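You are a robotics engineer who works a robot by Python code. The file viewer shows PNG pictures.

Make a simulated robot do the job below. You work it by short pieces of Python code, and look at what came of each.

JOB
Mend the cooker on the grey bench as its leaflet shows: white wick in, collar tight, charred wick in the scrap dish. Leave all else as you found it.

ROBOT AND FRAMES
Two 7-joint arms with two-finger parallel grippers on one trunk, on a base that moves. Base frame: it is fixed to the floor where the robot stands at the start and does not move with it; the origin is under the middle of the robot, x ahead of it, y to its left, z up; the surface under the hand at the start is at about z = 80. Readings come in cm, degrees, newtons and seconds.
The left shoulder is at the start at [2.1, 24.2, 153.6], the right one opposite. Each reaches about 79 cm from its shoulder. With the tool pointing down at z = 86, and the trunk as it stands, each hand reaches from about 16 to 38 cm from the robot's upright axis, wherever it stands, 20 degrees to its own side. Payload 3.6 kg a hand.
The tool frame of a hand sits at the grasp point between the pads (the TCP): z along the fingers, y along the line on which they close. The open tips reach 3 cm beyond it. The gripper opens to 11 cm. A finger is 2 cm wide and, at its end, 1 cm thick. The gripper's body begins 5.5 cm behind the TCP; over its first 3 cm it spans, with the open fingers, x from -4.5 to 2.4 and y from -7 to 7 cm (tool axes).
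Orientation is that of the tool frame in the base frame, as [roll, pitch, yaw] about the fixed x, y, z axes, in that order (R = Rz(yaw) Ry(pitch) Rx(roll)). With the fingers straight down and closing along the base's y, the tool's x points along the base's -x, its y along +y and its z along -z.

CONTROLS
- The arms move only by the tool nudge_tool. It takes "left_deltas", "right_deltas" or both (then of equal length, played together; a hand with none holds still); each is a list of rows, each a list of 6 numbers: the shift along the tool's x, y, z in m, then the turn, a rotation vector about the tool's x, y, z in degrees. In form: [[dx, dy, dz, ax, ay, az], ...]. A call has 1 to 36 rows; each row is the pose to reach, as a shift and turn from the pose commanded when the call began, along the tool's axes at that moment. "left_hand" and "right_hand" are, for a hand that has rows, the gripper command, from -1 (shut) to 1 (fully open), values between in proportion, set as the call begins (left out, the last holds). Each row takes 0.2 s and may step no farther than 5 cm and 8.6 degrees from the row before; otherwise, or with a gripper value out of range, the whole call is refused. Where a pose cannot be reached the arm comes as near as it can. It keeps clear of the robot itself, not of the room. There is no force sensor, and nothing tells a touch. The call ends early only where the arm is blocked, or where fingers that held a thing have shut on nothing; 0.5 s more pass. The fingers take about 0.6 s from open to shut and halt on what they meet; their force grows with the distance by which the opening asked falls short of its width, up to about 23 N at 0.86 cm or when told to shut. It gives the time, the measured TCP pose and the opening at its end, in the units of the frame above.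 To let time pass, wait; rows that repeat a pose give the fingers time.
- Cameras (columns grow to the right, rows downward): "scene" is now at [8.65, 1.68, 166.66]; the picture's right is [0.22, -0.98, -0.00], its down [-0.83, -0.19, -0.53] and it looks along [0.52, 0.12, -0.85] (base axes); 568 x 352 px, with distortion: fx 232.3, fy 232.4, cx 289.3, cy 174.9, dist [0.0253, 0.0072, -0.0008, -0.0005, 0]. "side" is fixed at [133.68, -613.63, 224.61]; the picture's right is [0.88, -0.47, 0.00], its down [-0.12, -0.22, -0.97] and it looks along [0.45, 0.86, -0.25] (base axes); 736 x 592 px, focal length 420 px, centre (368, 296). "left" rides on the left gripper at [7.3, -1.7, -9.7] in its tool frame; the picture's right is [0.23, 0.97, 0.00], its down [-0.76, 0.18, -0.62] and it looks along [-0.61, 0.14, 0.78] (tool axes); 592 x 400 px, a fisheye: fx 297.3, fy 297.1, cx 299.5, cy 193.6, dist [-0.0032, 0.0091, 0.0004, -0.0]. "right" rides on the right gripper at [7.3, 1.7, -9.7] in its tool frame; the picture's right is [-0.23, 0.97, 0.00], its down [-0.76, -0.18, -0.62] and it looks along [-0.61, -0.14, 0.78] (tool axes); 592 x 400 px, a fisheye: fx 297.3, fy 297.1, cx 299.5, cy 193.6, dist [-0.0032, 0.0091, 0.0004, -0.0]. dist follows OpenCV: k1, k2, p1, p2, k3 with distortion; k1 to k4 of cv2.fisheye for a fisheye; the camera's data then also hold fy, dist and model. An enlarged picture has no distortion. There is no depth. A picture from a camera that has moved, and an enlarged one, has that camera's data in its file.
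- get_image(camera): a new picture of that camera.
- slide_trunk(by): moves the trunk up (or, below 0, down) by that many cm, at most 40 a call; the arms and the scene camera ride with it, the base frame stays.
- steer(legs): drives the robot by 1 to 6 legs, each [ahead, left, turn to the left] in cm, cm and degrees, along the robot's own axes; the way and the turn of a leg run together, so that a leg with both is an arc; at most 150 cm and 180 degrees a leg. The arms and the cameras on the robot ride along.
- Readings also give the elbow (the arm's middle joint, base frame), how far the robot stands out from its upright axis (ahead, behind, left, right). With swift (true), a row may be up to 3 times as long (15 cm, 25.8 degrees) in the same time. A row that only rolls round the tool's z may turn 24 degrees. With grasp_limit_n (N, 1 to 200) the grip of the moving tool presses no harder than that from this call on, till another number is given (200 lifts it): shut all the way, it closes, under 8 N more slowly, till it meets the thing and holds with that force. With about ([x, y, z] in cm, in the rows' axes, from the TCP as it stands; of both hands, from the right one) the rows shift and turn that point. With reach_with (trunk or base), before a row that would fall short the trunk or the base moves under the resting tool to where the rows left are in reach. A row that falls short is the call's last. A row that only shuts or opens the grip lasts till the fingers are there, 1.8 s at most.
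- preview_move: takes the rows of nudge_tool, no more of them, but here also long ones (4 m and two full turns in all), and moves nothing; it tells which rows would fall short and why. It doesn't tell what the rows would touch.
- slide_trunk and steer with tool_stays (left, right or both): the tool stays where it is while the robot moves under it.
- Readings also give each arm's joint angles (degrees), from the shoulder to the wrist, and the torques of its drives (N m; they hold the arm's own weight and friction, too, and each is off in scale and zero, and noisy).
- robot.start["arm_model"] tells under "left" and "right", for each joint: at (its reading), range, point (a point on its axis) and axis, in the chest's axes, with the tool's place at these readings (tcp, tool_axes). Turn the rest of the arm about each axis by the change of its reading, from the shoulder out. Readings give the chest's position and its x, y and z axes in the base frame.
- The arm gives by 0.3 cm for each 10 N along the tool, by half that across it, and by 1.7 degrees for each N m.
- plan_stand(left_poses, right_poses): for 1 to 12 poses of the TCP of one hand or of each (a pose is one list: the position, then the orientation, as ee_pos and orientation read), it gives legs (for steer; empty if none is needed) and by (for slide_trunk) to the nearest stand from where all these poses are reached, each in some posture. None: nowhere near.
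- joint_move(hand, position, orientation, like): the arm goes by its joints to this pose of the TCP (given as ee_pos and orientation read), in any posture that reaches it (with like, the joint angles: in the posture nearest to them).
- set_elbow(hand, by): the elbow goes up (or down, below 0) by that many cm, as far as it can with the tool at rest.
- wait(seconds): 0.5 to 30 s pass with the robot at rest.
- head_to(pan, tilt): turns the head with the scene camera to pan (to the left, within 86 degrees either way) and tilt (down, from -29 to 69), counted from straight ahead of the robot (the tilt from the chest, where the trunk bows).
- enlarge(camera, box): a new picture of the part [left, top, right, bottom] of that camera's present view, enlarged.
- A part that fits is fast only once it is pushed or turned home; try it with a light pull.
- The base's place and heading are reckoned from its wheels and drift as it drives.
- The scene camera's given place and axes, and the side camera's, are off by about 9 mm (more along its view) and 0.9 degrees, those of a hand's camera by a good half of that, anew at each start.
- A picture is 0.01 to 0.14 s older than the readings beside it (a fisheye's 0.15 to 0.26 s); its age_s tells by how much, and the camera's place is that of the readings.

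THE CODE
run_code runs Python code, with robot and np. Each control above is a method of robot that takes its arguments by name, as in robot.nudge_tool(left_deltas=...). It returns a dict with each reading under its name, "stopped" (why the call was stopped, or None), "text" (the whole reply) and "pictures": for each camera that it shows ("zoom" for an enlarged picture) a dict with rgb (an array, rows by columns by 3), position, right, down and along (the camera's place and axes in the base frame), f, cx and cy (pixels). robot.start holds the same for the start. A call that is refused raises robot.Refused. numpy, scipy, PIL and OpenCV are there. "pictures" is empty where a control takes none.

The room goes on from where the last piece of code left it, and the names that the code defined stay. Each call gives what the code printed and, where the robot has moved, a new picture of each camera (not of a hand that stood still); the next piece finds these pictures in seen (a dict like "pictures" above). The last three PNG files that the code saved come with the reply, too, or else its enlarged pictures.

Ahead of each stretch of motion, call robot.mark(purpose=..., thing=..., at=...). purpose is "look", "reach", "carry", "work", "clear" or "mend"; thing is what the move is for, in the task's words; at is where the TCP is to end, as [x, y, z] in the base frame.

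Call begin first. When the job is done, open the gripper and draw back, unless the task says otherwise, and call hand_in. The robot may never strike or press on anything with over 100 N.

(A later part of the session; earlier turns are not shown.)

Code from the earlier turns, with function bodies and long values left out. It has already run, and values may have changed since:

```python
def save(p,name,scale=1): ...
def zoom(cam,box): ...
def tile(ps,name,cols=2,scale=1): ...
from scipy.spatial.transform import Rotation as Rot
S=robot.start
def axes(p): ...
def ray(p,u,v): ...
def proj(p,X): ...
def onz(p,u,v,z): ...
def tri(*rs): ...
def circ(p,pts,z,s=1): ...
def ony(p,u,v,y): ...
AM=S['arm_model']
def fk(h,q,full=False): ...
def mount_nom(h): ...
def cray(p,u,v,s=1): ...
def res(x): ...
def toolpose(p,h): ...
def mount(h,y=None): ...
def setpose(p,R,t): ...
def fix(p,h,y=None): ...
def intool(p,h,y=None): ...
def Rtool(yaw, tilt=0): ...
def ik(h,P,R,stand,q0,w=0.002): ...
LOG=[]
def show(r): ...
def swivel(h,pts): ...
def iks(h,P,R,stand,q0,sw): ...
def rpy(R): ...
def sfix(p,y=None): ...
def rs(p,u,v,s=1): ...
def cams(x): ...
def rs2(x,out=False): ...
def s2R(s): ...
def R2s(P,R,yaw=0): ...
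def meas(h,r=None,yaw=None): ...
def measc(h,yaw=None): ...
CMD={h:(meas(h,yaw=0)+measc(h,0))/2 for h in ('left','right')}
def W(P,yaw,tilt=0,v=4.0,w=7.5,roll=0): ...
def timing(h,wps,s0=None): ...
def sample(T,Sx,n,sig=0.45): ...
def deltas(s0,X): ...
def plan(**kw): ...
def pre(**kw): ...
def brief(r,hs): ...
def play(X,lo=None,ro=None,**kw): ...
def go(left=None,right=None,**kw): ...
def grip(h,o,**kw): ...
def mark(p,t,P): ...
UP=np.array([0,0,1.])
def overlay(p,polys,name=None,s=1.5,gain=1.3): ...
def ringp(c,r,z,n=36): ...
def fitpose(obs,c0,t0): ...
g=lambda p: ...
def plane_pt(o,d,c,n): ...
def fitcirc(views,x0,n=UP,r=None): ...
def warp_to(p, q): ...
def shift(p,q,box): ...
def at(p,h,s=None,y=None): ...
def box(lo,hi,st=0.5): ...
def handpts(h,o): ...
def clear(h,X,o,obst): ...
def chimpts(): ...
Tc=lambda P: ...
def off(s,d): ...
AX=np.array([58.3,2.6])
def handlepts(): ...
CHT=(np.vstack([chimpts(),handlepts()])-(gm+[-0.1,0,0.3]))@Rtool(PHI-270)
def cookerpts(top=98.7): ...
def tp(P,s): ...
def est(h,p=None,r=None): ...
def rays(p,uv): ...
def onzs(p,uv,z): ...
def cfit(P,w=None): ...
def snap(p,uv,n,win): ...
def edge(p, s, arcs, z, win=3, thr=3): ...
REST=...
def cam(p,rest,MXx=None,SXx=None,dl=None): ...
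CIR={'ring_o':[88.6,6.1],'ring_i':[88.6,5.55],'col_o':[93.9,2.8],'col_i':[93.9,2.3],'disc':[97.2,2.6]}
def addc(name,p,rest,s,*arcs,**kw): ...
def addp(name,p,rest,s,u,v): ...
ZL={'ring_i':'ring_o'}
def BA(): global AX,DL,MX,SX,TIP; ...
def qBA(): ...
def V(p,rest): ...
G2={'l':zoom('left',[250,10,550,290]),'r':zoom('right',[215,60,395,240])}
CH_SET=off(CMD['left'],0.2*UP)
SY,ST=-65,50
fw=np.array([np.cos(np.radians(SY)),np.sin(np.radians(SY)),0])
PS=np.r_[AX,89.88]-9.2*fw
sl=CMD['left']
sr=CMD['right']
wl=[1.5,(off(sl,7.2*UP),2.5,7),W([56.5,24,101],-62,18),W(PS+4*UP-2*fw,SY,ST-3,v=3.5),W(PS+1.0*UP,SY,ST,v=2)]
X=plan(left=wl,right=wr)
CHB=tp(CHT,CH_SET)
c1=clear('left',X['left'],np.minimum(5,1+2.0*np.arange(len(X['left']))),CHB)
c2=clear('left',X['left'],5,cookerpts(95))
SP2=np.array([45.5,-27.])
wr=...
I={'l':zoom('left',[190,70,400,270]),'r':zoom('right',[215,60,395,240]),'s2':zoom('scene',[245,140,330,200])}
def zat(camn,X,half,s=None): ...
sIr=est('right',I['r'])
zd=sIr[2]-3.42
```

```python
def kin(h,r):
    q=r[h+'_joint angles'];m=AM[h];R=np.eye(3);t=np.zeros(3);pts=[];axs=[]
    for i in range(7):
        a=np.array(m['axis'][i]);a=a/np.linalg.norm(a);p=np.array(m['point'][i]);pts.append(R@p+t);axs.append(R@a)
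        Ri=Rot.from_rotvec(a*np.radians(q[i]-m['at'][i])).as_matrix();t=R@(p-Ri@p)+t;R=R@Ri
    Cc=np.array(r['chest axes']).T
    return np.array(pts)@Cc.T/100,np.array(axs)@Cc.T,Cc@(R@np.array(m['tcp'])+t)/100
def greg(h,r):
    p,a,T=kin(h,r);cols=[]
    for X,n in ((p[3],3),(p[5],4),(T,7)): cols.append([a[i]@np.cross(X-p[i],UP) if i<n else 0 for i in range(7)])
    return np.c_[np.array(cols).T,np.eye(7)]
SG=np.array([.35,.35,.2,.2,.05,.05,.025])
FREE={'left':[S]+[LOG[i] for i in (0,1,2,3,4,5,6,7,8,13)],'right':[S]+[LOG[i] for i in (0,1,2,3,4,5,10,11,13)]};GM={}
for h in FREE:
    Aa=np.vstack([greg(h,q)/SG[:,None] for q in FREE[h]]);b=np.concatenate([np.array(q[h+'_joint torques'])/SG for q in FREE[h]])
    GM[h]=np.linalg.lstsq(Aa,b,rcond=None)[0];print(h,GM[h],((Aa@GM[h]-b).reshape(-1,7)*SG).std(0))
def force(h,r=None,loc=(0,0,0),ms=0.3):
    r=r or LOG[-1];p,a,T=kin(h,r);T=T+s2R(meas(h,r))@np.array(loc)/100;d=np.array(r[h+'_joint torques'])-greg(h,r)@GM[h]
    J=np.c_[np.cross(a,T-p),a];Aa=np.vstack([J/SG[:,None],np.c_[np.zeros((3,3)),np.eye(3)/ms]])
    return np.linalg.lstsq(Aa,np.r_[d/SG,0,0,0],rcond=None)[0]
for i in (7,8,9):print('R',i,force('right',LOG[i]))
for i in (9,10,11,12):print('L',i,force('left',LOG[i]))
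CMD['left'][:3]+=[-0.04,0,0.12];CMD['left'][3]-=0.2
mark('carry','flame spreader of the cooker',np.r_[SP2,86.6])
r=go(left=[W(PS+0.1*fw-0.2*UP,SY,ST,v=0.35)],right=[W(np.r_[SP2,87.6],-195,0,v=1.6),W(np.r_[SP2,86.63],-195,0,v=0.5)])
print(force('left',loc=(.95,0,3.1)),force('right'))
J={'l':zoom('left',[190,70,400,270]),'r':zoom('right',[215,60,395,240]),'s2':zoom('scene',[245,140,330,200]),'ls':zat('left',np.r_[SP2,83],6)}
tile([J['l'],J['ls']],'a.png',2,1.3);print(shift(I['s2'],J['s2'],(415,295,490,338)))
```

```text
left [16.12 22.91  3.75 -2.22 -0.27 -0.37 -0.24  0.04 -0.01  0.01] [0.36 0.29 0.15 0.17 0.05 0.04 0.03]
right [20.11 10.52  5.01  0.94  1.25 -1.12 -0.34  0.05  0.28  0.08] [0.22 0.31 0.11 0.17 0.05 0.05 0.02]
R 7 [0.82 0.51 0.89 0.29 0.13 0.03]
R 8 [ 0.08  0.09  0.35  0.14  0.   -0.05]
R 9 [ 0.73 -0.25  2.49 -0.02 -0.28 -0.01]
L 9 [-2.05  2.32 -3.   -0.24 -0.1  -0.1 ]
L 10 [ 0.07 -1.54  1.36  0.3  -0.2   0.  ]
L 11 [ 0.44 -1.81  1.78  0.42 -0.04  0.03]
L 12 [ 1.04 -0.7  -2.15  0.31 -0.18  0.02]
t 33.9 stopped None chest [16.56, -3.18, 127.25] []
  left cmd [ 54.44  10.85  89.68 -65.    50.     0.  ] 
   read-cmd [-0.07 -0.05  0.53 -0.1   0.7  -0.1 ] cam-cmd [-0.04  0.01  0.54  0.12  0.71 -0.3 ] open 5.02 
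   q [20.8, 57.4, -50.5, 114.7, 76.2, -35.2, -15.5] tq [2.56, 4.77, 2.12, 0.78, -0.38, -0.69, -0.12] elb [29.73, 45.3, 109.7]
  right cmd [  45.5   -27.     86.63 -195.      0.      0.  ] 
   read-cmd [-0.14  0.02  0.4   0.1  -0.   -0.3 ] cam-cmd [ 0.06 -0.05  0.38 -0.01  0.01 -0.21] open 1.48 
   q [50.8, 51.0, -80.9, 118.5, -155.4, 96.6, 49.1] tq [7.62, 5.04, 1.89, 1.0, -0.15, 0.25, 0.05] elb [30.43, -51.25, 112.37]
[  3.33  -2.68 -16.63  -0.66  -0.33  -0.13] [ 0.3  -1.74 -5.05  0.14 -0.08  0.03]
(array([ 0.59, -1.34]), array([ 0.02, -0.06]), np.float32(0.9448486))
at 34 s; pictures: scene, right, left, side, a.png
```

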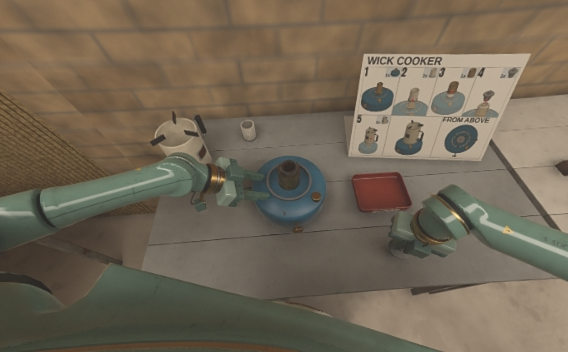

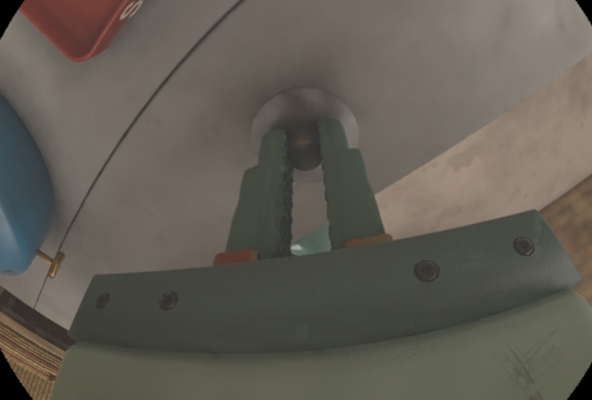

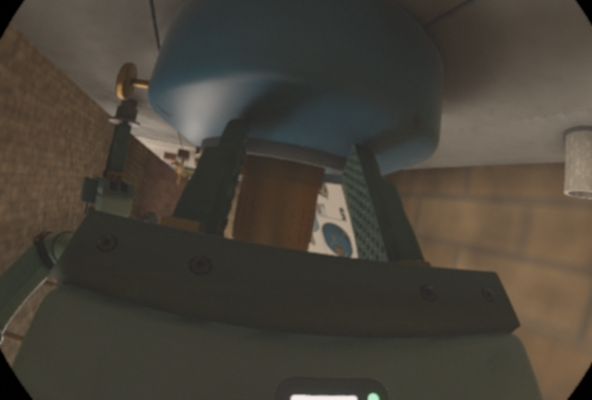

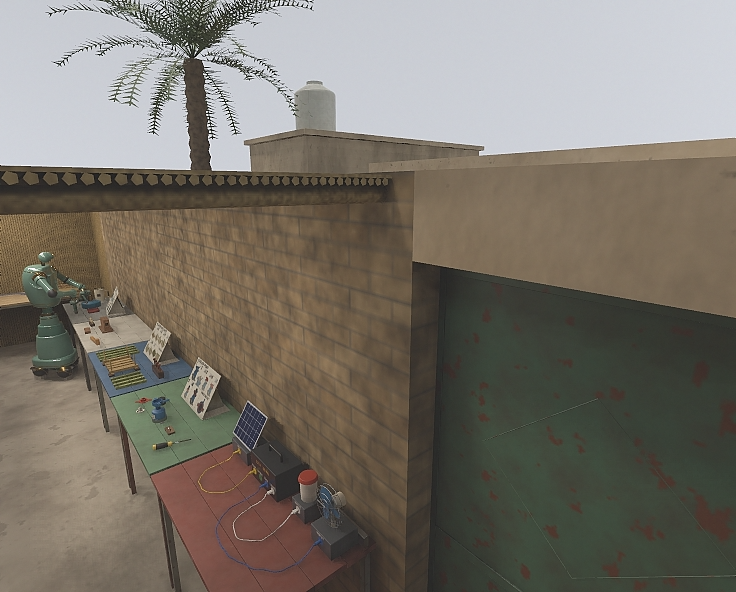

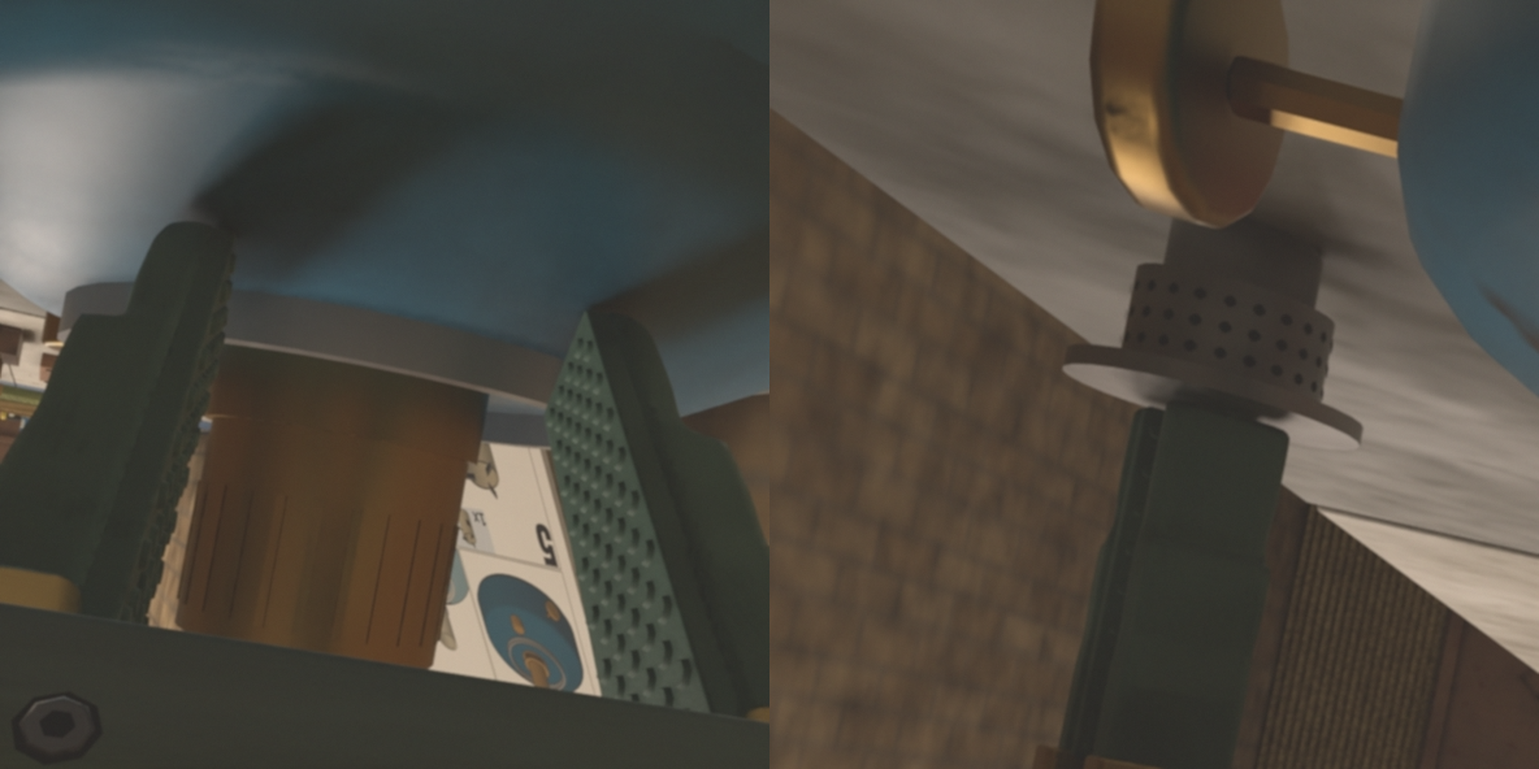

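```python
SPR_SET=off(CMD['right'],0.33*UP);L_PRESS=CMD['left'].copy()
sr=CMD['right'];Y0=-296;ZC=93.5
wr=[1.5,(off(sr,4*UP),2.2,7),W([50,-16,99],-235,0,w=8.3),W([57.3,0.7,100.5],-283,0,w=8.3),W(np.r_[AX,98.5],Y0+3,0,v=2,w=8),W(np.r_[AX,ZC],Y0,0,v=1.6)]
X=plan(right=wr)['right'];pre(right=wr)
print(clear('right',X,7.8,cookerpts(94.9)))
full=list(X[1::2])+[X[-1]]+[W(np.r_[AX,ZC],y,0)[0] for y in np.linspace(Y0,30,12)[1:]]
print(robot.preview_move(right_deltas=deltas(sr,full))['text'],len(full))
```

```text
{'right': 21} every row is in reach
[16.17 16.17 16.21 16.36 15.45 13.57 11.78 10.43  9.77  9.05  8.53  6.54  4.67  3.16  2.6   1.96  1.16  1.12  1.11  1.1   1.1 ]
right hand would fall short: row 21, 22 (row 21: joint 5, 7 at its end (1 is at the shoulder); short by 0.1 cm and 33.0 degrees; another posture of the arm reaches the last pose; with reach_with the robot looks for a place from which the rows are in reach) 22
at 34 s; pictures: scene, side
```

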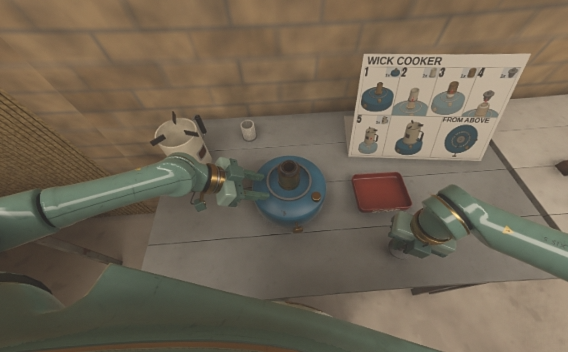

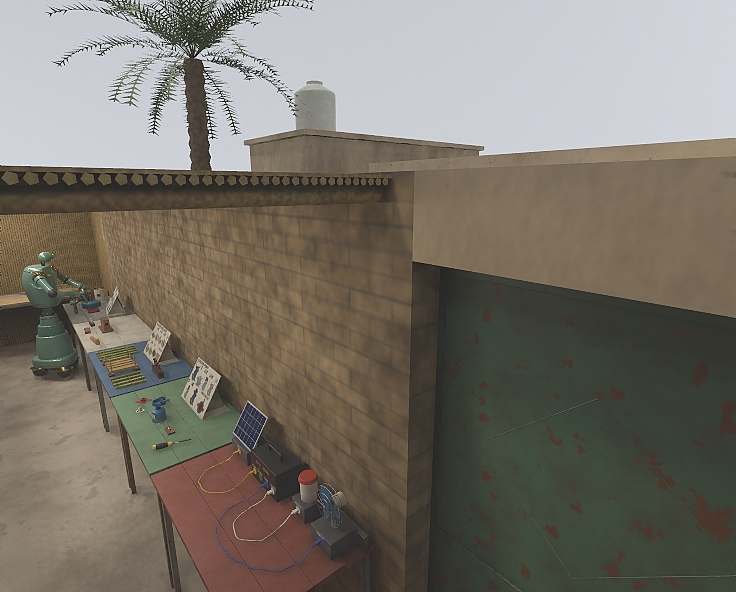

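```python
def wcol(Y0): return [1.5,(off(sr,4*UP),2.2,7),W([50,-16,99],-195+(Y0+195)*.4,0,w=8.3),W([57.3,0.7,100.5],Y0+13,0,w=8.3),W(np.r_[AX,98.5],Y0+3,0,v=2,w=8),W(np.r_[AX,ZC],Y0,0,v=1.6)]
for Y0 in (-296,-280,-265,-250):
    X=plan(right=wcol(Y0))['right'];ys=list(np.linspace(Y0,-60,6)[1:])+list(range(-50,41,10))
    full=list(X[1::2])+[X[-1]];n=len(full);full+=[W(np.r_[AX,ZC],y,0)[0] for y in ys]
    print(Y0,'row of -60:',n+5,robot.preview_move(right_deltas=deltas(sr,full))['text'][:190])
for sw in (60,70,80,90): print(sw,iks('right',np.r_[AX,ZC],Rtool(-130),(16.8,-3.2,-5,127.3),np.array(LOG[11]['right_joint angles']),sw))
```

```text
-296 row of -60: 16 right hand would fall short: row 21, 22, 23, 24, 25 (row 21: joint 5, 7 at its end (1 is at the shoulder); short by 0.2 cm and 43.0 degrees; another posture of the arm reaches the last pose;
-280 row of -60: 15 right hand would fall short: row 20, 21, 22, 23, 24 (row 20: joint 5, 7 at its end (1 is at the shoulder); short by 0.2 cm and 43.0 degrees; another posture of the arm reaches the last pose;
-265 row of -60: 15 right hand would fall short: row 20, 21, 22, 23, 24 (row 20: joint 5, 7 at its end (1 is at the shoulder); short by 0.2 cm and 43.0 degrees; another posture of the arm reaches the last pose;
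-250 row of -60: 15 right hand would fall short: row 20, 21, 22, 23, 24 (row 20: joint 5, 7 at its end (1 is at the shoulder); short by 0.2 cm and 43.0 degrees; another posture of the arm reaches the last pose;
60 (array([  60.43,   -8.17,  -77.08,   66.22, -160.7 ,  113.07,  -21.88]), np.float64(0.0), array([ 44.  , -22.56, 112.86]))
70 (array([  65.66,   -7.35,  -84.88,   66.22, -148.96,  106.09,  -15.6 ]), np.float64(0.0), array([ 45.09, -23.04, 114.97]))
80 (array([  70.95,   -7.24,  -92.73,   66.22, -137.59,   98.91,  -10.23]), np.float64(0.0), array([ 45.99, -23.17, 117.22]))
90 (array([  76.21,   -7.85, -100.55,   66.22, -126.51,   91.65,   -5.83]), np.float64(0.0), array([ 46.66, -22.95, 119.54]))
at 34 s; pictures: scene, side
```

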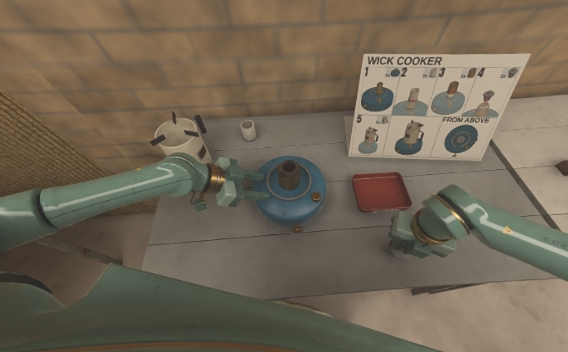

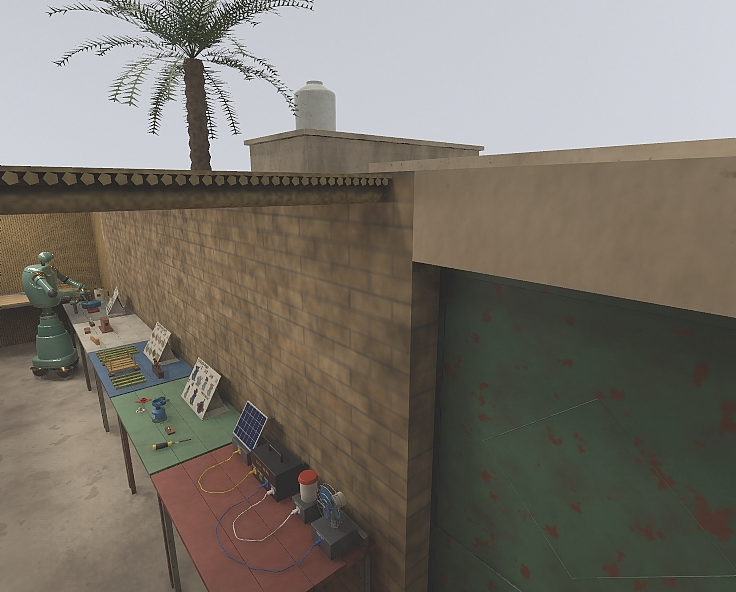

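```python
Y0=-290
mark('reach','collar',np.r_[AX,ZC])
r=go(right=wcol(Y0),ro=7.8)
print(force('left',loc=(.95,0,3.1)),force('right'))
def snapK(): return {'l':zoom('left',[190,70,400,270]),'r':zoom('right',[185,35,425,275]),'s2':zoom('scene',[243,150,343,240]),'cmd':CMD['right'].copy(),'est':est('right'),'log':LOG[-1]}
K0=snapK()
overlay(at(K0['r'],'right',K0['est']),[ringp(AX,6.07,88.6,60),ringp(AX,2.79,93.91),ringp(AX,1.66,94.8)],'a.png',2);save(K0['s2'],'b.png',2)
```

```text
t 39.6 stopped None chest [16.66, -3.17, 127.42] []
  right cmd [  58.29    2.61   93.5  -290.      0.      0.  ] 
   read-cmd [-0.14  0.05 -0.07  0.3  -0.2  -0.1 ] cam-cmd [-0.06  0.06  0.07  0.22 -0.1   0.04] open 7.79 
   q [70.9, -7.2, -85.5, 66.3, -147.9, 105.8, 144.7] tq [12.92, -1.85, 3.55, 1.19, 0.15, 0.4, 0.03] elb [45.21, -23.12, 115.19]
[  6.92  -5.03 -18.56  -0.47  -0.1   -0.13] [ 1.    0.73  0.55 -0.21  0.32  0.04]
at 40 s; pictures: scene, right, side, a.png, b.png
```

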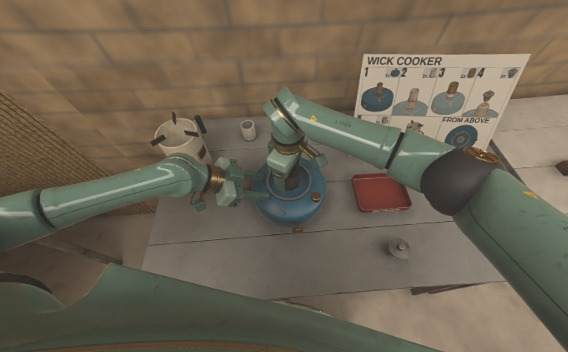

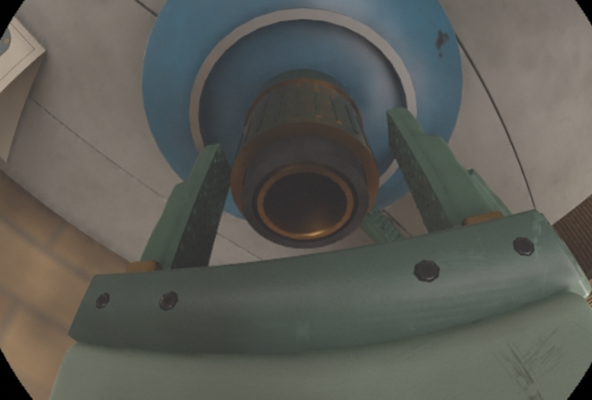

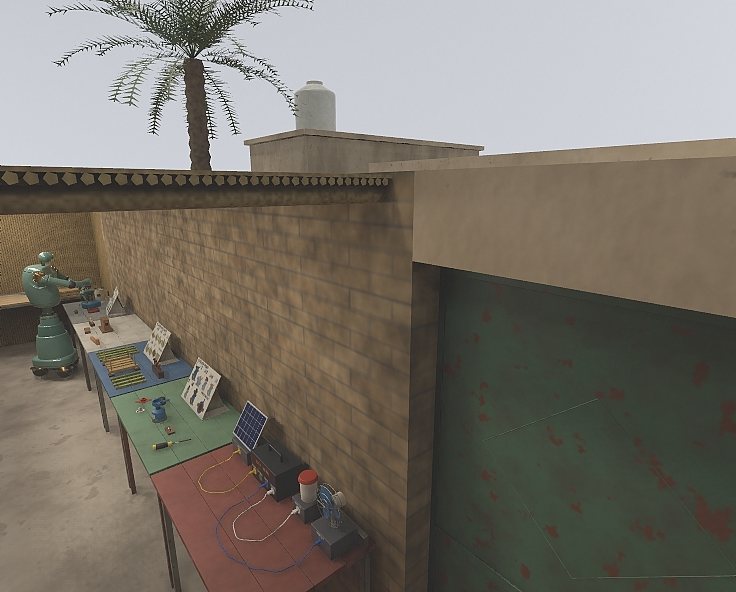

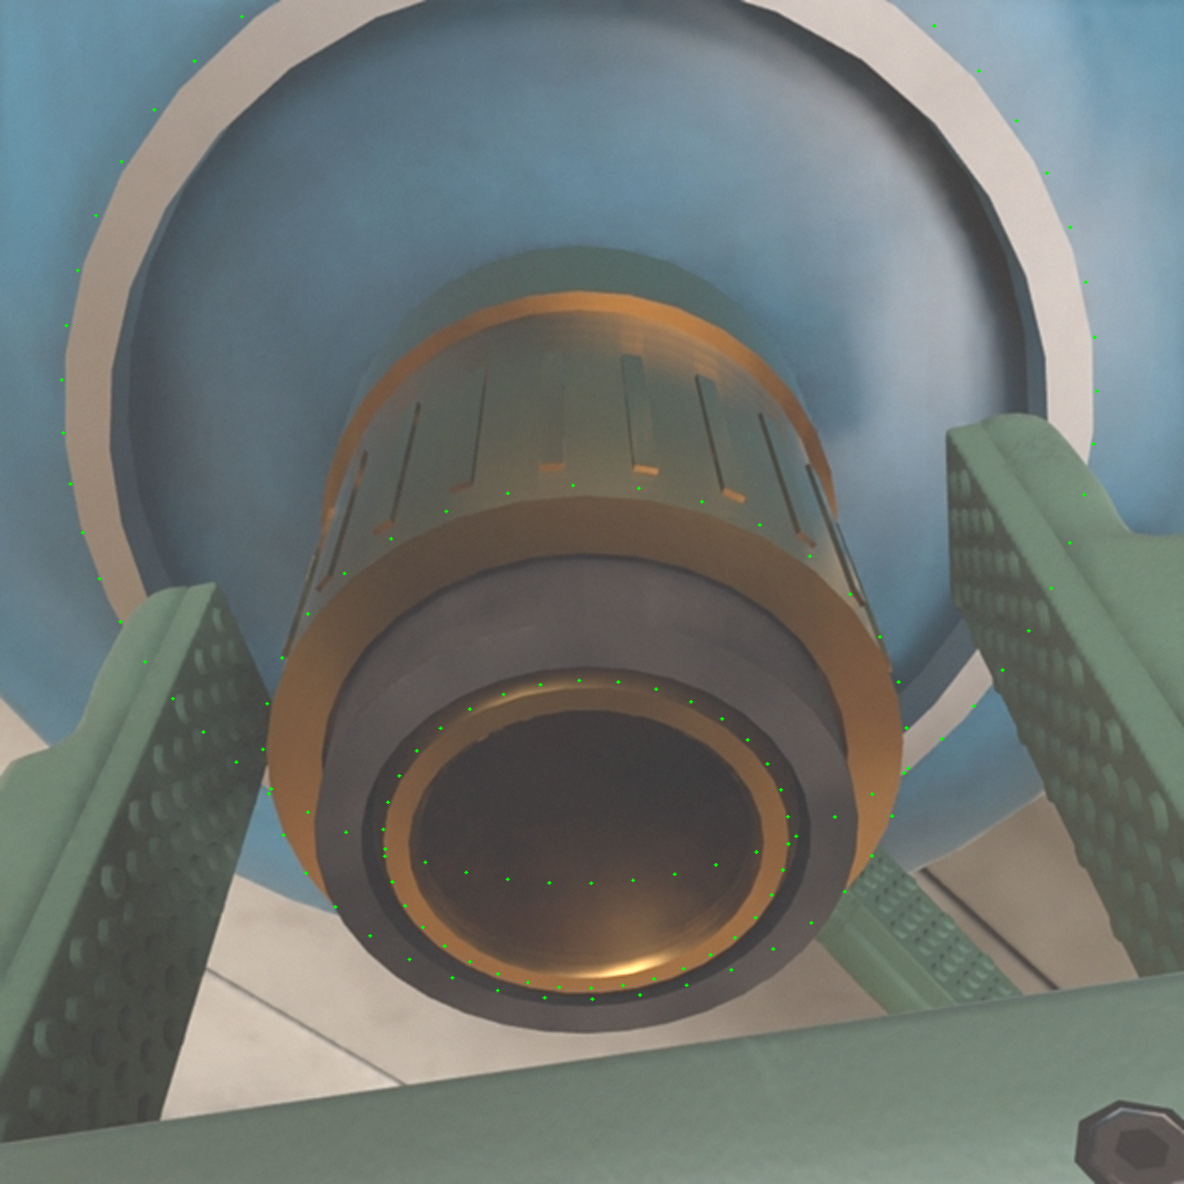

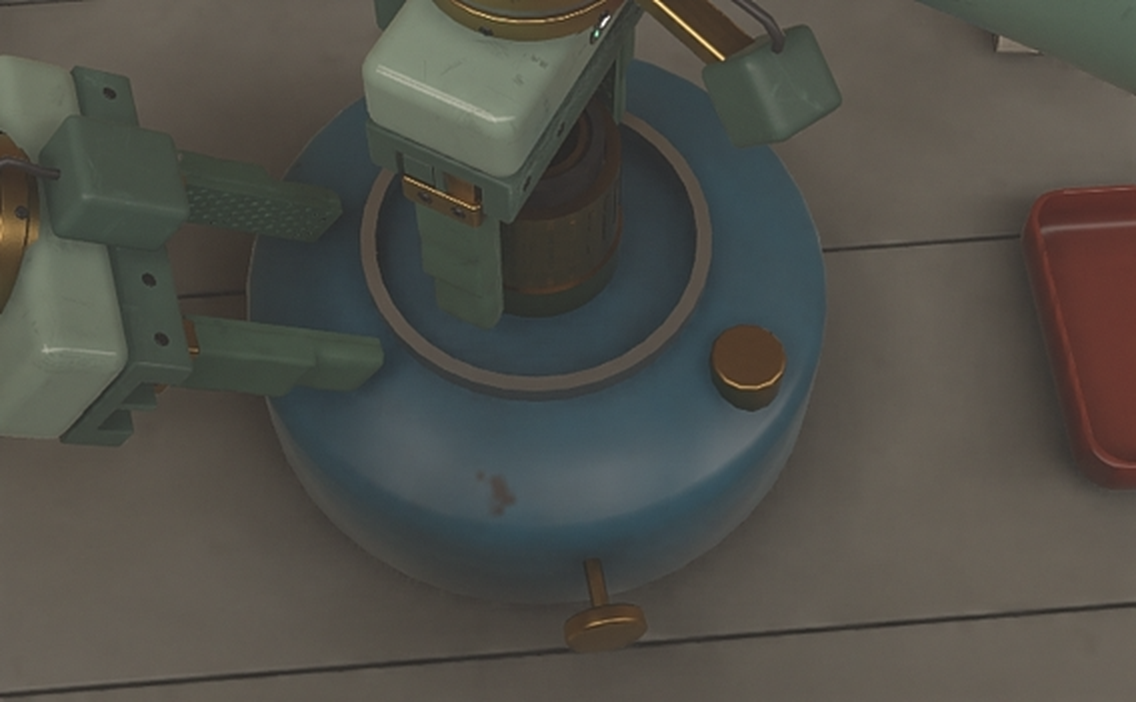

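```python
REST['K_r']=('right',K0['est']);p=K0['r']
CIR.update({'tube_o':[94.8,1.66],'tube_i':[94.8,1.46],'wick_o':[94.8,2.22],'wick_i':[94.8,1.85],'skirt':[89.9,2.95]});ZL.update({'tube_i':'tube_o','wick_i':'wick_o'})
addc('col_o',p,'K_r',2,[(318,888),(268,750),(310,620),(440,523),(580,496),(730,522),(860,630),(903,745),(858,878)])
addc('ring_o',p,'K_r',2,[(118,610),(66,420),(85,260),(170,100),(270,10)],[(900,12),(1030,160),(1092,350),(1090,450)])
addc('ring_i',p,'K_r',2,[(140,585),(110,420),(130,275),(215,135)],[(940,135),(1020,265),(1047,360),(1047,410)])
addc('tube_o',p,'K_r',2,[(440,735),(385,845),(450,953),(590,994),(730,948),(789,840),(740,740)])
addc('tube_i',p,'K_r',2,[(520,965),(410,845),(470,750),(585,710),(705,745),(763,840),(720,925)])
addc('wick_o',p,'K_r',2,[(315,840),(400,975),(590,1033),(780,968),(858,835)])
addc('wick_i',p,'K_r',2,[(363,840),(435,715),(585,667),(735,712),(810,835),(740,957),(590,1007),(440,962),(364,850)])
addc('skirt',p,'K_r',2,[(335,460),(420,343),(580,291),(740,337),(825,455)])
p=I['sc']
addc('tube_o',p,'s',2,[(423,265),(470,180),(568,148),(668,180),(712,265),(670,352),(568,388),(468,352),(424,272)])
addc('tube_i',p,'s',2,[(441,265),(482,192),(568,165),(655,193),(694,265),(657,340),(568,371),(480,340),(442,272)])
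addc('wick_o',p,'s',2,[(375,255),(430,158),(568,109),(705,157),(761,255)])
addc('wick_i',p,'s',2,[(407,265),(455,173),(568,135),(682,173),(728,265),(683,360),(568,398),(455,360),(408,272)])
addc('col_o',p,'s',2,[(410,170),(331,320),(400,455),(568,511),(740,455),(807,320),(725,170)])
addc('skirt',I['s2'],'s',2,[(454,470),(490,528),(582,560),(675,528),(711,470)],win=2)
qBA()
def intool_c(p,h,q,z): return cfit(onzs(intool(p,h),q,z))
sK=REST['K_r'][1]+DL['K_r'];print(sK, s2R(sK).T@(np.r_[AX,92]-sK[:3]))
print(robot.preview_move(right_deltas=deltas(CMD['right'],[W(np.r_[AX,ZC],y,0)[0] for y in range(-280,31,10)]))['text'])
```

```text
col_o K_r 92 [58.32  2.66  2.76]
ring_o K_r 54 [58.33  2.67  6.05]
ring_i K_r 42 [58.33  2.67  5.55]
tube_o K_r 118 [58.32  2.66  1.66]
tube_i K_r 120 [58.32  2.66  1.45]
wick_o K_r 81 [58.32  2.65  2.22]
wick_i K_r 152 [58.32  2.66  1.84]
skirt K_r 56 [58.24  2.51  2.87]
tube_o s 152 [58.29  2.61  1.68]
tube_i s 156 [58.27  2.6   1.45]
wick_o s 66 [58.29  2.61  2.24]
wick_i s 152 [58.29  2.61  1.86]
col_o s 113 [58.29  2.61  2.79]
skirt s 68 [58.11  2.57  2.96]
 56.23037026761645 {'right': array([-0.63, -0.5 ,  0.73,  0.03, -0.4 , -0.45]), 'left': array([-0.32,  0.03,  0.15, -0.12,  0.53, -0.3 ])} [ 0.96  3.14 -0.  ] [-0.06 -1.09 -1.78  0.35 -0.24 -0.06] AX [58.3   2.62] {'A_l': array([ 0.03, -0.01, -0.05,  0.  , -0.02, -0.01]), 'A_r': array([-0.03,  0.13, -0.01,  0.04,  0.  , -0.  ]), 'B_r': array([ 0.04,  0.02, -0.  , -0.01, -0.  ,  0.01]), 'D_l': array([ 0.03, -0.03,  0.02, -0.01, -0.  ,  0.02]), 'F_r': array([-0.02, -0.03, -0.11, -0.  , -0.01, -0.02]), 'G_r': array([-0.01,  0.01,  0.11,  0.01,  0.01, -0.  ]), 'I_l': array([ 0.,  0., -0., -0.,  0.,  0.]), 'K_r': array([-0.03, -0.06,  0.03, -0.  ,  0.02,  0.01])} {'col_o': array([93.89,  2.78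]), 'disc': array([97.19,  2.57]), 'ring_i': array([88.59,  5.55]), 'ring_o': array([88.59,  6.06]), 'skirt': array([89.56,  2.96]), 'tube_i': array([94.77,  1.45]), 'tube_o': array([94.77,  1.67]), 'wick_i': array([94.78,  1.85]), 'wick_o': array([94.77,  2.24])} {'disc': array([-0.02,  0.1 ])}

[  58.2     2.62   93.53 -289.74   -0.13   -0.03] [-0.03 -0.09  1.53]
right hand would fall short: row 18, 19, 20, 21, 22, 23, 24, 25, 26, 27, 28, 29, 30, 31, 32 (row 18: joint 5, 7 at its end (1 is at the shoulder); short by 0.2 cm and 143.0 degrees; another posture of the arm reaches the last pose; with reach_with the robot looks for a place from which the rows are in reach)
at 40 s; pictures: scene, side
```

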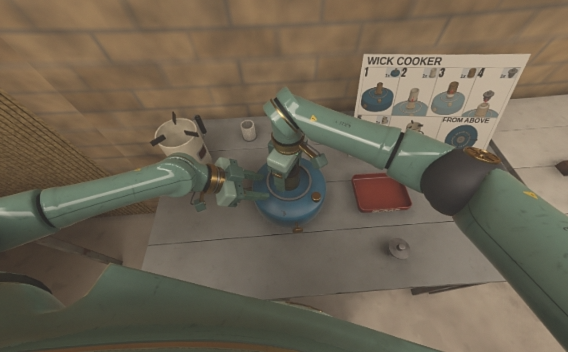

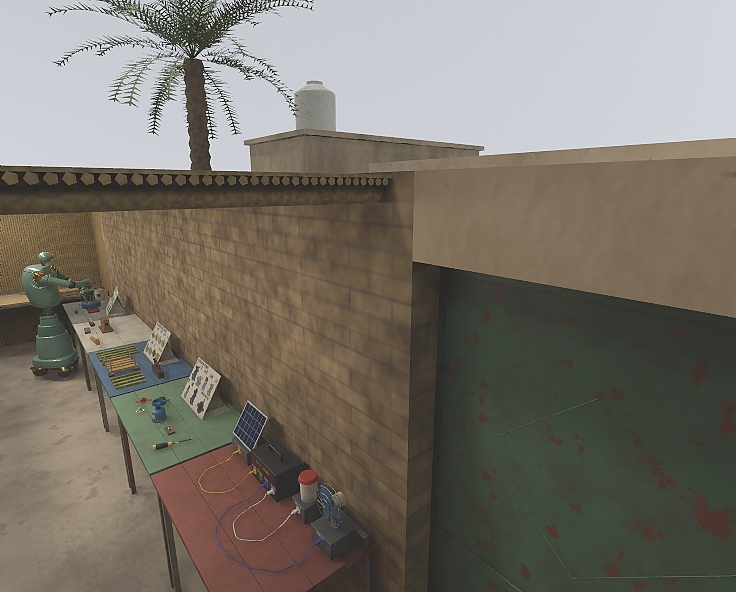

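```python
def deltas(s0,X):
    R0=s2R(s0);out=[];prev=np.zeros(3)
    for s in X:
        v=Rot.from_matrix(R0.T@s2R(s)).as_rotvec(degrees=True);n=np.linalg.norm(v)
        if n>1e-6:
            v2=v*(n-360)/n
            if np.linalg.norm(v2-prev)<np.linalg.norm(v-prev): v=v2
        prev=v;out.append([round(float(a),6) for a in np.r_[R0.T@(s[:3]-s0[:3])/100,v]])
    return out
print(robot.preview_move(right_deltas=deltas(CMD['right'],[W(np.r_[AX,ZC],y,0)[0] for y in range(-280,51,10)]))['text'])
print(robot.preview_move(right_deltas=deltas(CMD['right'],[W(np.r_[AX,ZC],y,0)[0] for y in range(-295,-340,-5)]))['text'])
```

```text
right hand would fall short: row 34 (row 34: joint 7 at its end (1 is at the shoulder); short by 0.2 cm and 6.0 degrees; another posture of the arm reaches the last pose; with reach_with the robot looks for a place from which the rows are in reach)
right hand would fall short: row 8, 9 (row 8: joint 5, 7 at its end (1 is at the shoulder); short by 0.2 cm and 3.0 degrees; another posture of the arm reaches the last pose; with reach_with the robot looks for a place from which the rows are in reach)
at 40 s; pictures: scene, side
```

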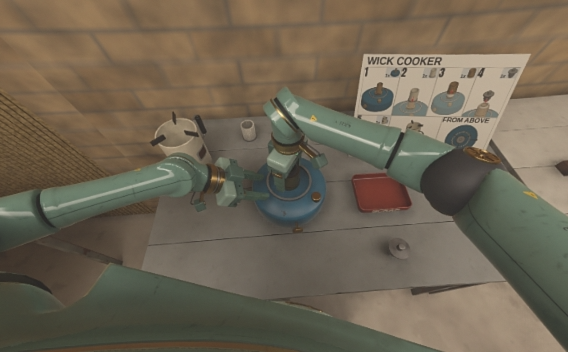

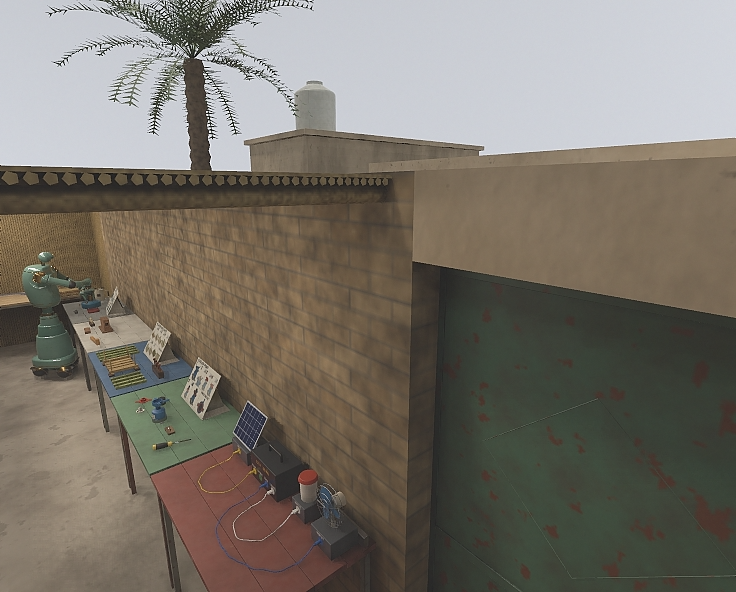

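```python
mark('work','collar',np.r_[AX,ZC])
s1=off(CMD['right'],[0.07,0,0]);r=play({'right':[s1]*2},ro=0,grasp_limit_n=200)
print(force('right'));K1=snapK()
CP=CMD['right'][:3].copy()
def turn(dy,dz=0,w=8,**kw):
    s=CMD['right'].copy();s[3]+=dy;s[2]+=dz
    r=go(right=[(s,1,w)],**kw);print('FL',force('left',loc=(.95,0,3.1)),'FR',force('right',ms=1));return r
if 5.0<r['right_opening']<5.9:
    r=turn(50,0.03,7);K2=snapK()
    tile([overlay(k['r'],[],s=1.3) for k in (K1,K2)],'a.png');tile([overlay(k['l'],[],s=1.3) for k in (K1,K2)],'b.png');tile([K1['s2'],K2['s2']],'c.png',1,1.6)
```

```text
t 40.3 stopped None chest [16.67, -3.17, 127.42] []
  right cmd [  58.36    2.61   93.5  -290.      0.      0.  ] 
   read-cmd [-0.09  0.02  0.02  0.2  -0.1  -0.2 ] cam-cmd [-0.09  0.02  0.09  0.18 -0.01 -0.15] open 5.51 
   q [71.0, -7.2, -85.5, 66.4, -148.0, 105.7, 144.7] tq [12.1, -1.8, 3.36, 2.04, 0.31, 0.4, 0.11] elb [45.21, -23.12, 115.19]
[-1.9   0.05  0.15  0.11 -0.13 -0.03]
t 42.4 stopped None chest [16.68, -3.26, 127.25] []
  right cmd [  58.36    2.61   93.53 -240.      0.      0.  ] 
   read-cmd [-0.21  0.04 -0.03  0.   -0.   -0.1 ] cam-cmd [-0.13  0.11 -0.06  0.02  0.04 -0.18] open 5.51 
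   q [77.6, -7.0, -94.9, 66.8, -134.2, 97.0, 101.4] tq [12.8, 0.47, 2.86, 0.19, -0.32, 0.14, 0.04] elb [46.11, -23.36, 117.69]
FL [  3.84  -3.27 -16.25  -0.42  -0.32   0.08] FR [ 0.55 -1.79 -1.81  0.16 -0.24  0.04]
at 42 s; pictures: scene, right, side, a.png, b.png, c.png
```

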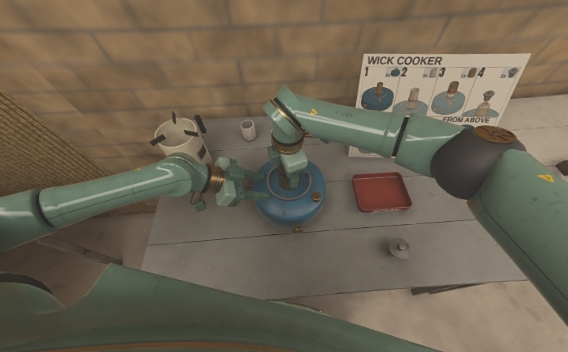

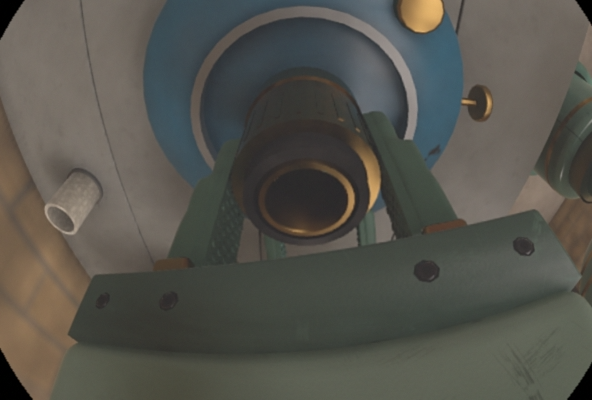

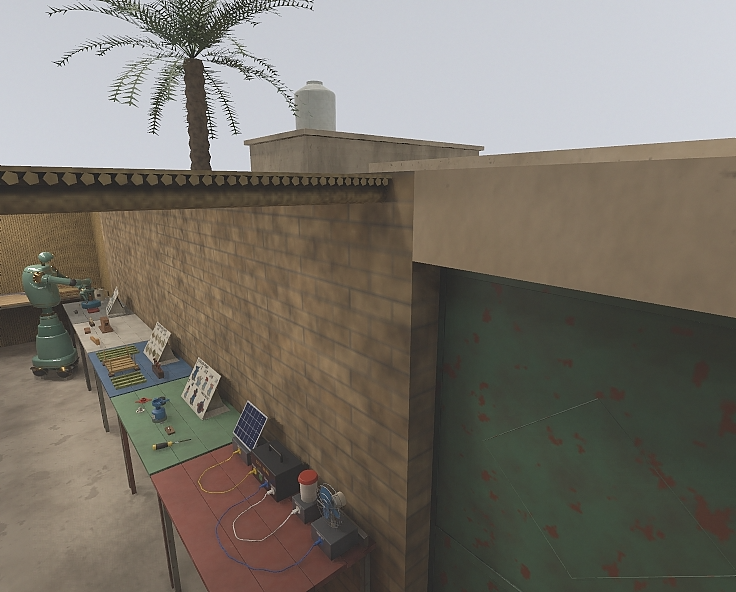

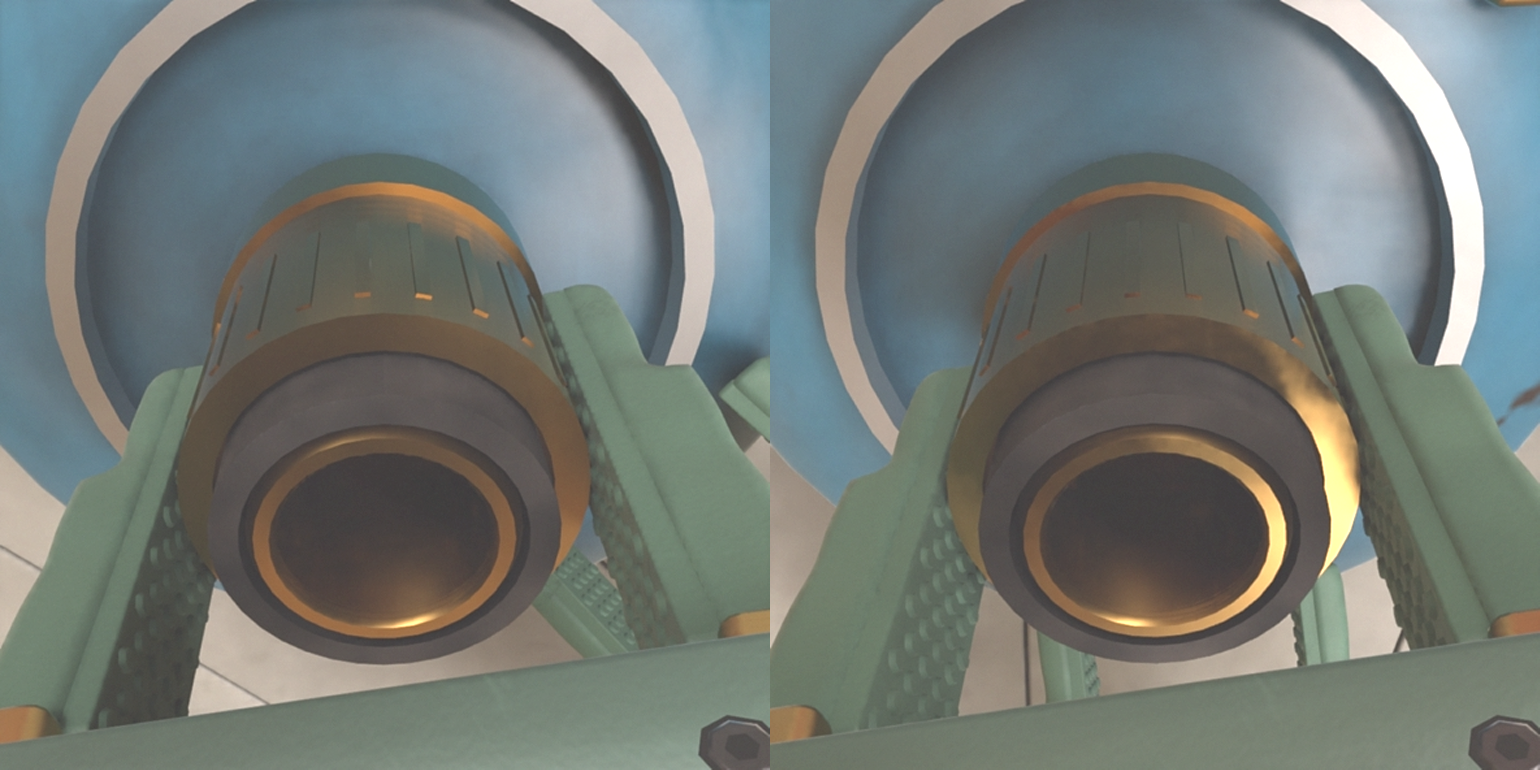

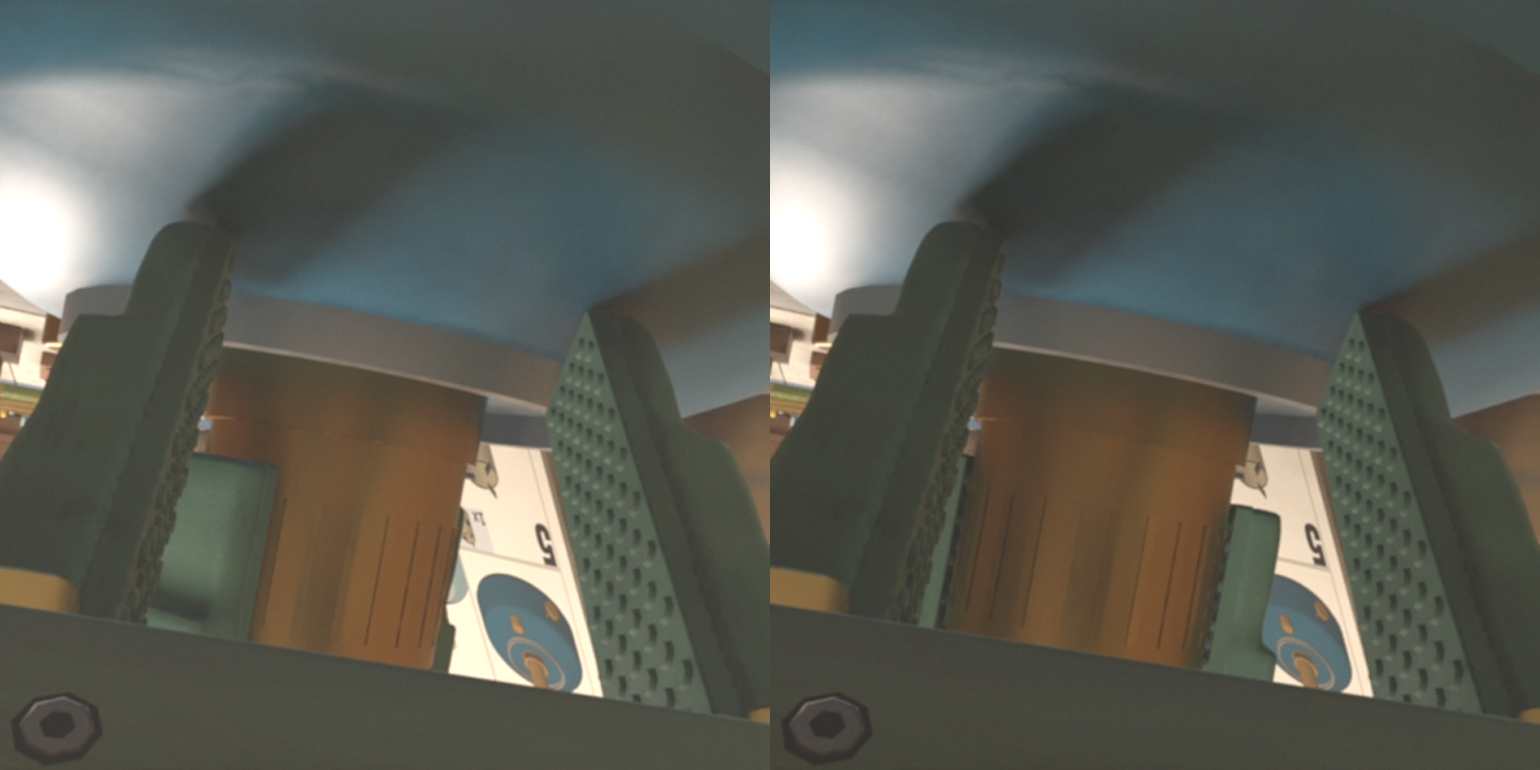

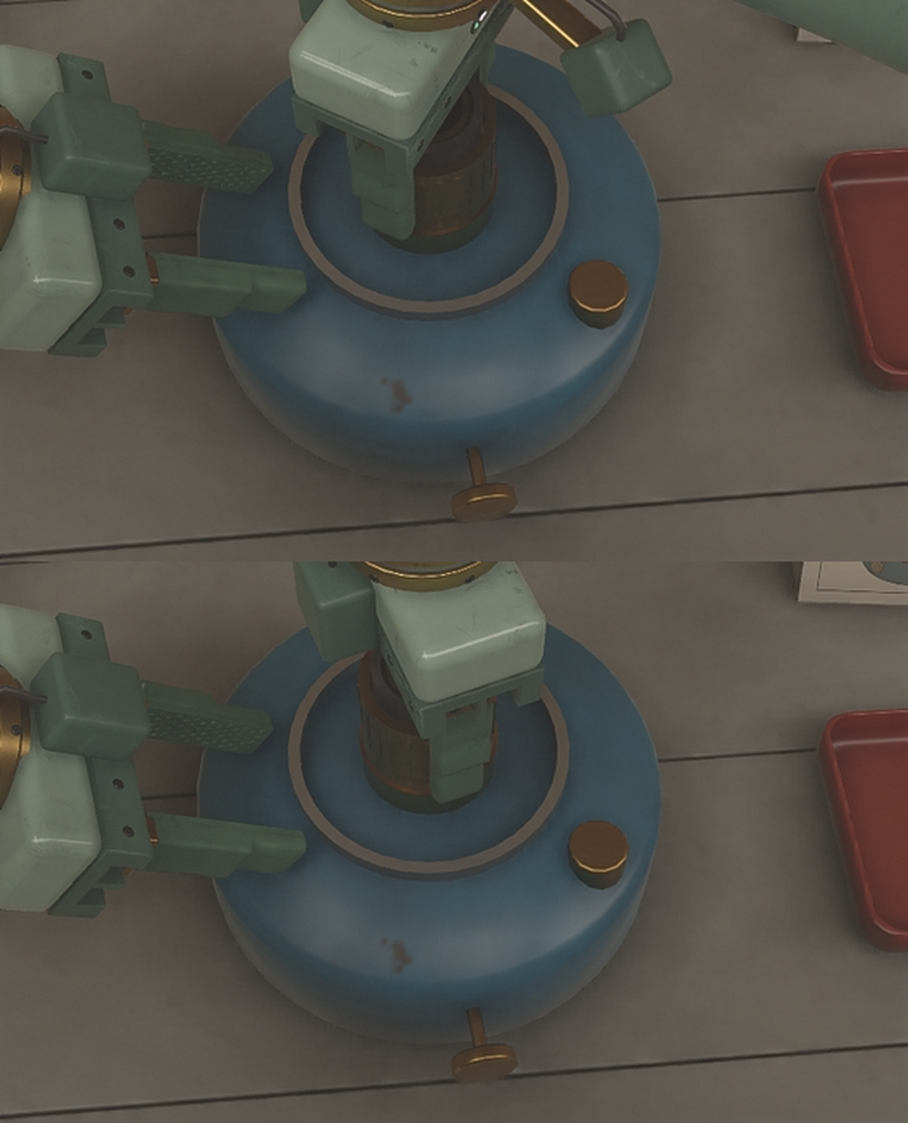

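```python
def rise(K,dv=0):
    p=intool(K['r'],'right');zc_,zt_=93.53-93.89,93.53-94.77
    a=cfit(onzs(p,edge(p,2,[[(318,620),(448,523),(588,496),(738,522),(868,630)]],zc_,win=8,thr=2),zc_))
    pts=np.array([(525,965),(416,845),(476,750),(590,710),(710,745),(768,840),(725,925)])+[0,dv]
    b=cfit(onzs(p,edge(p,2,[pts],zt_,win=6),zt_))
    o=p['position'];d=o[:2]/np.linalg.norm(o[:2])
    # height change that a coaxial shift would give
    fz=lambda c,z,rr:(z-o[2])*((np.linalg.norm(o[:2])-rr)/(np.linalg.norm(o[:2])-c[:2]@d-(c[2] if rr else 0))-1)
    return a,b,np.round([fz(a,zc_,2.78),fz(b,zt_,0)],3).tolist()
for k in (K0,K1,K2): print(rise(k))
mark('work','collar',np.r_[AX,ZC+0.4])
try: r=turn(260,0.42,18)
except robot.Refused as e:
    print(e); r=turn(260,0.42,18,swift=True)
K3=snapK()
tile([overlay(k['r'],[],s=1.3) for k in (K1,K3)],'a.png');tile([overlay(k['l'],[],s=1.3) for k in (K1,K3)],'b.png')
```

```text
(array([-0.04, -0.09,  2.79]), array([-0.04, -0.09,  1.46]), [-0.1, -0.057])
(array([ 0.09, -0.02,  2.76]), array([ 0.09, -0.03,  1.45]), [0.14, 0.095])
(array([ 0.08, -0.02,  2.77]), array([ 0.1 , -0.02,  1.45]), [0.132, 0.105])
t 46.0 stopped None chest [16.7, -3.13, 127.19] []
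  right cmd [58.36  2.61 93.95 20.    0.    0.  ] 
   read-cmd [-0.03 -0.12 -0.32  0.3   0.1  -0.1 ] cam-cmd [-0.    0.03 -0.13  0.32  0.14 -0.15] open 5.51 
   q [92.2, -11.1, -116.7, 66.8, -103.2, 76.7, -150.1] tq [14.71, 0.46, 4.25, -1.31, 0.31, 0.45, 0.04] elb [47.19, -21.64, 124.34]
FL [  6.61  -3.52 -18.14  -0.69  -0.14  -0.24] FR [ 0.8   1.03  3.91 -0.23  0.46  0.03]
at 46 s; pictures: scene, right, side, a.png, b.png
```

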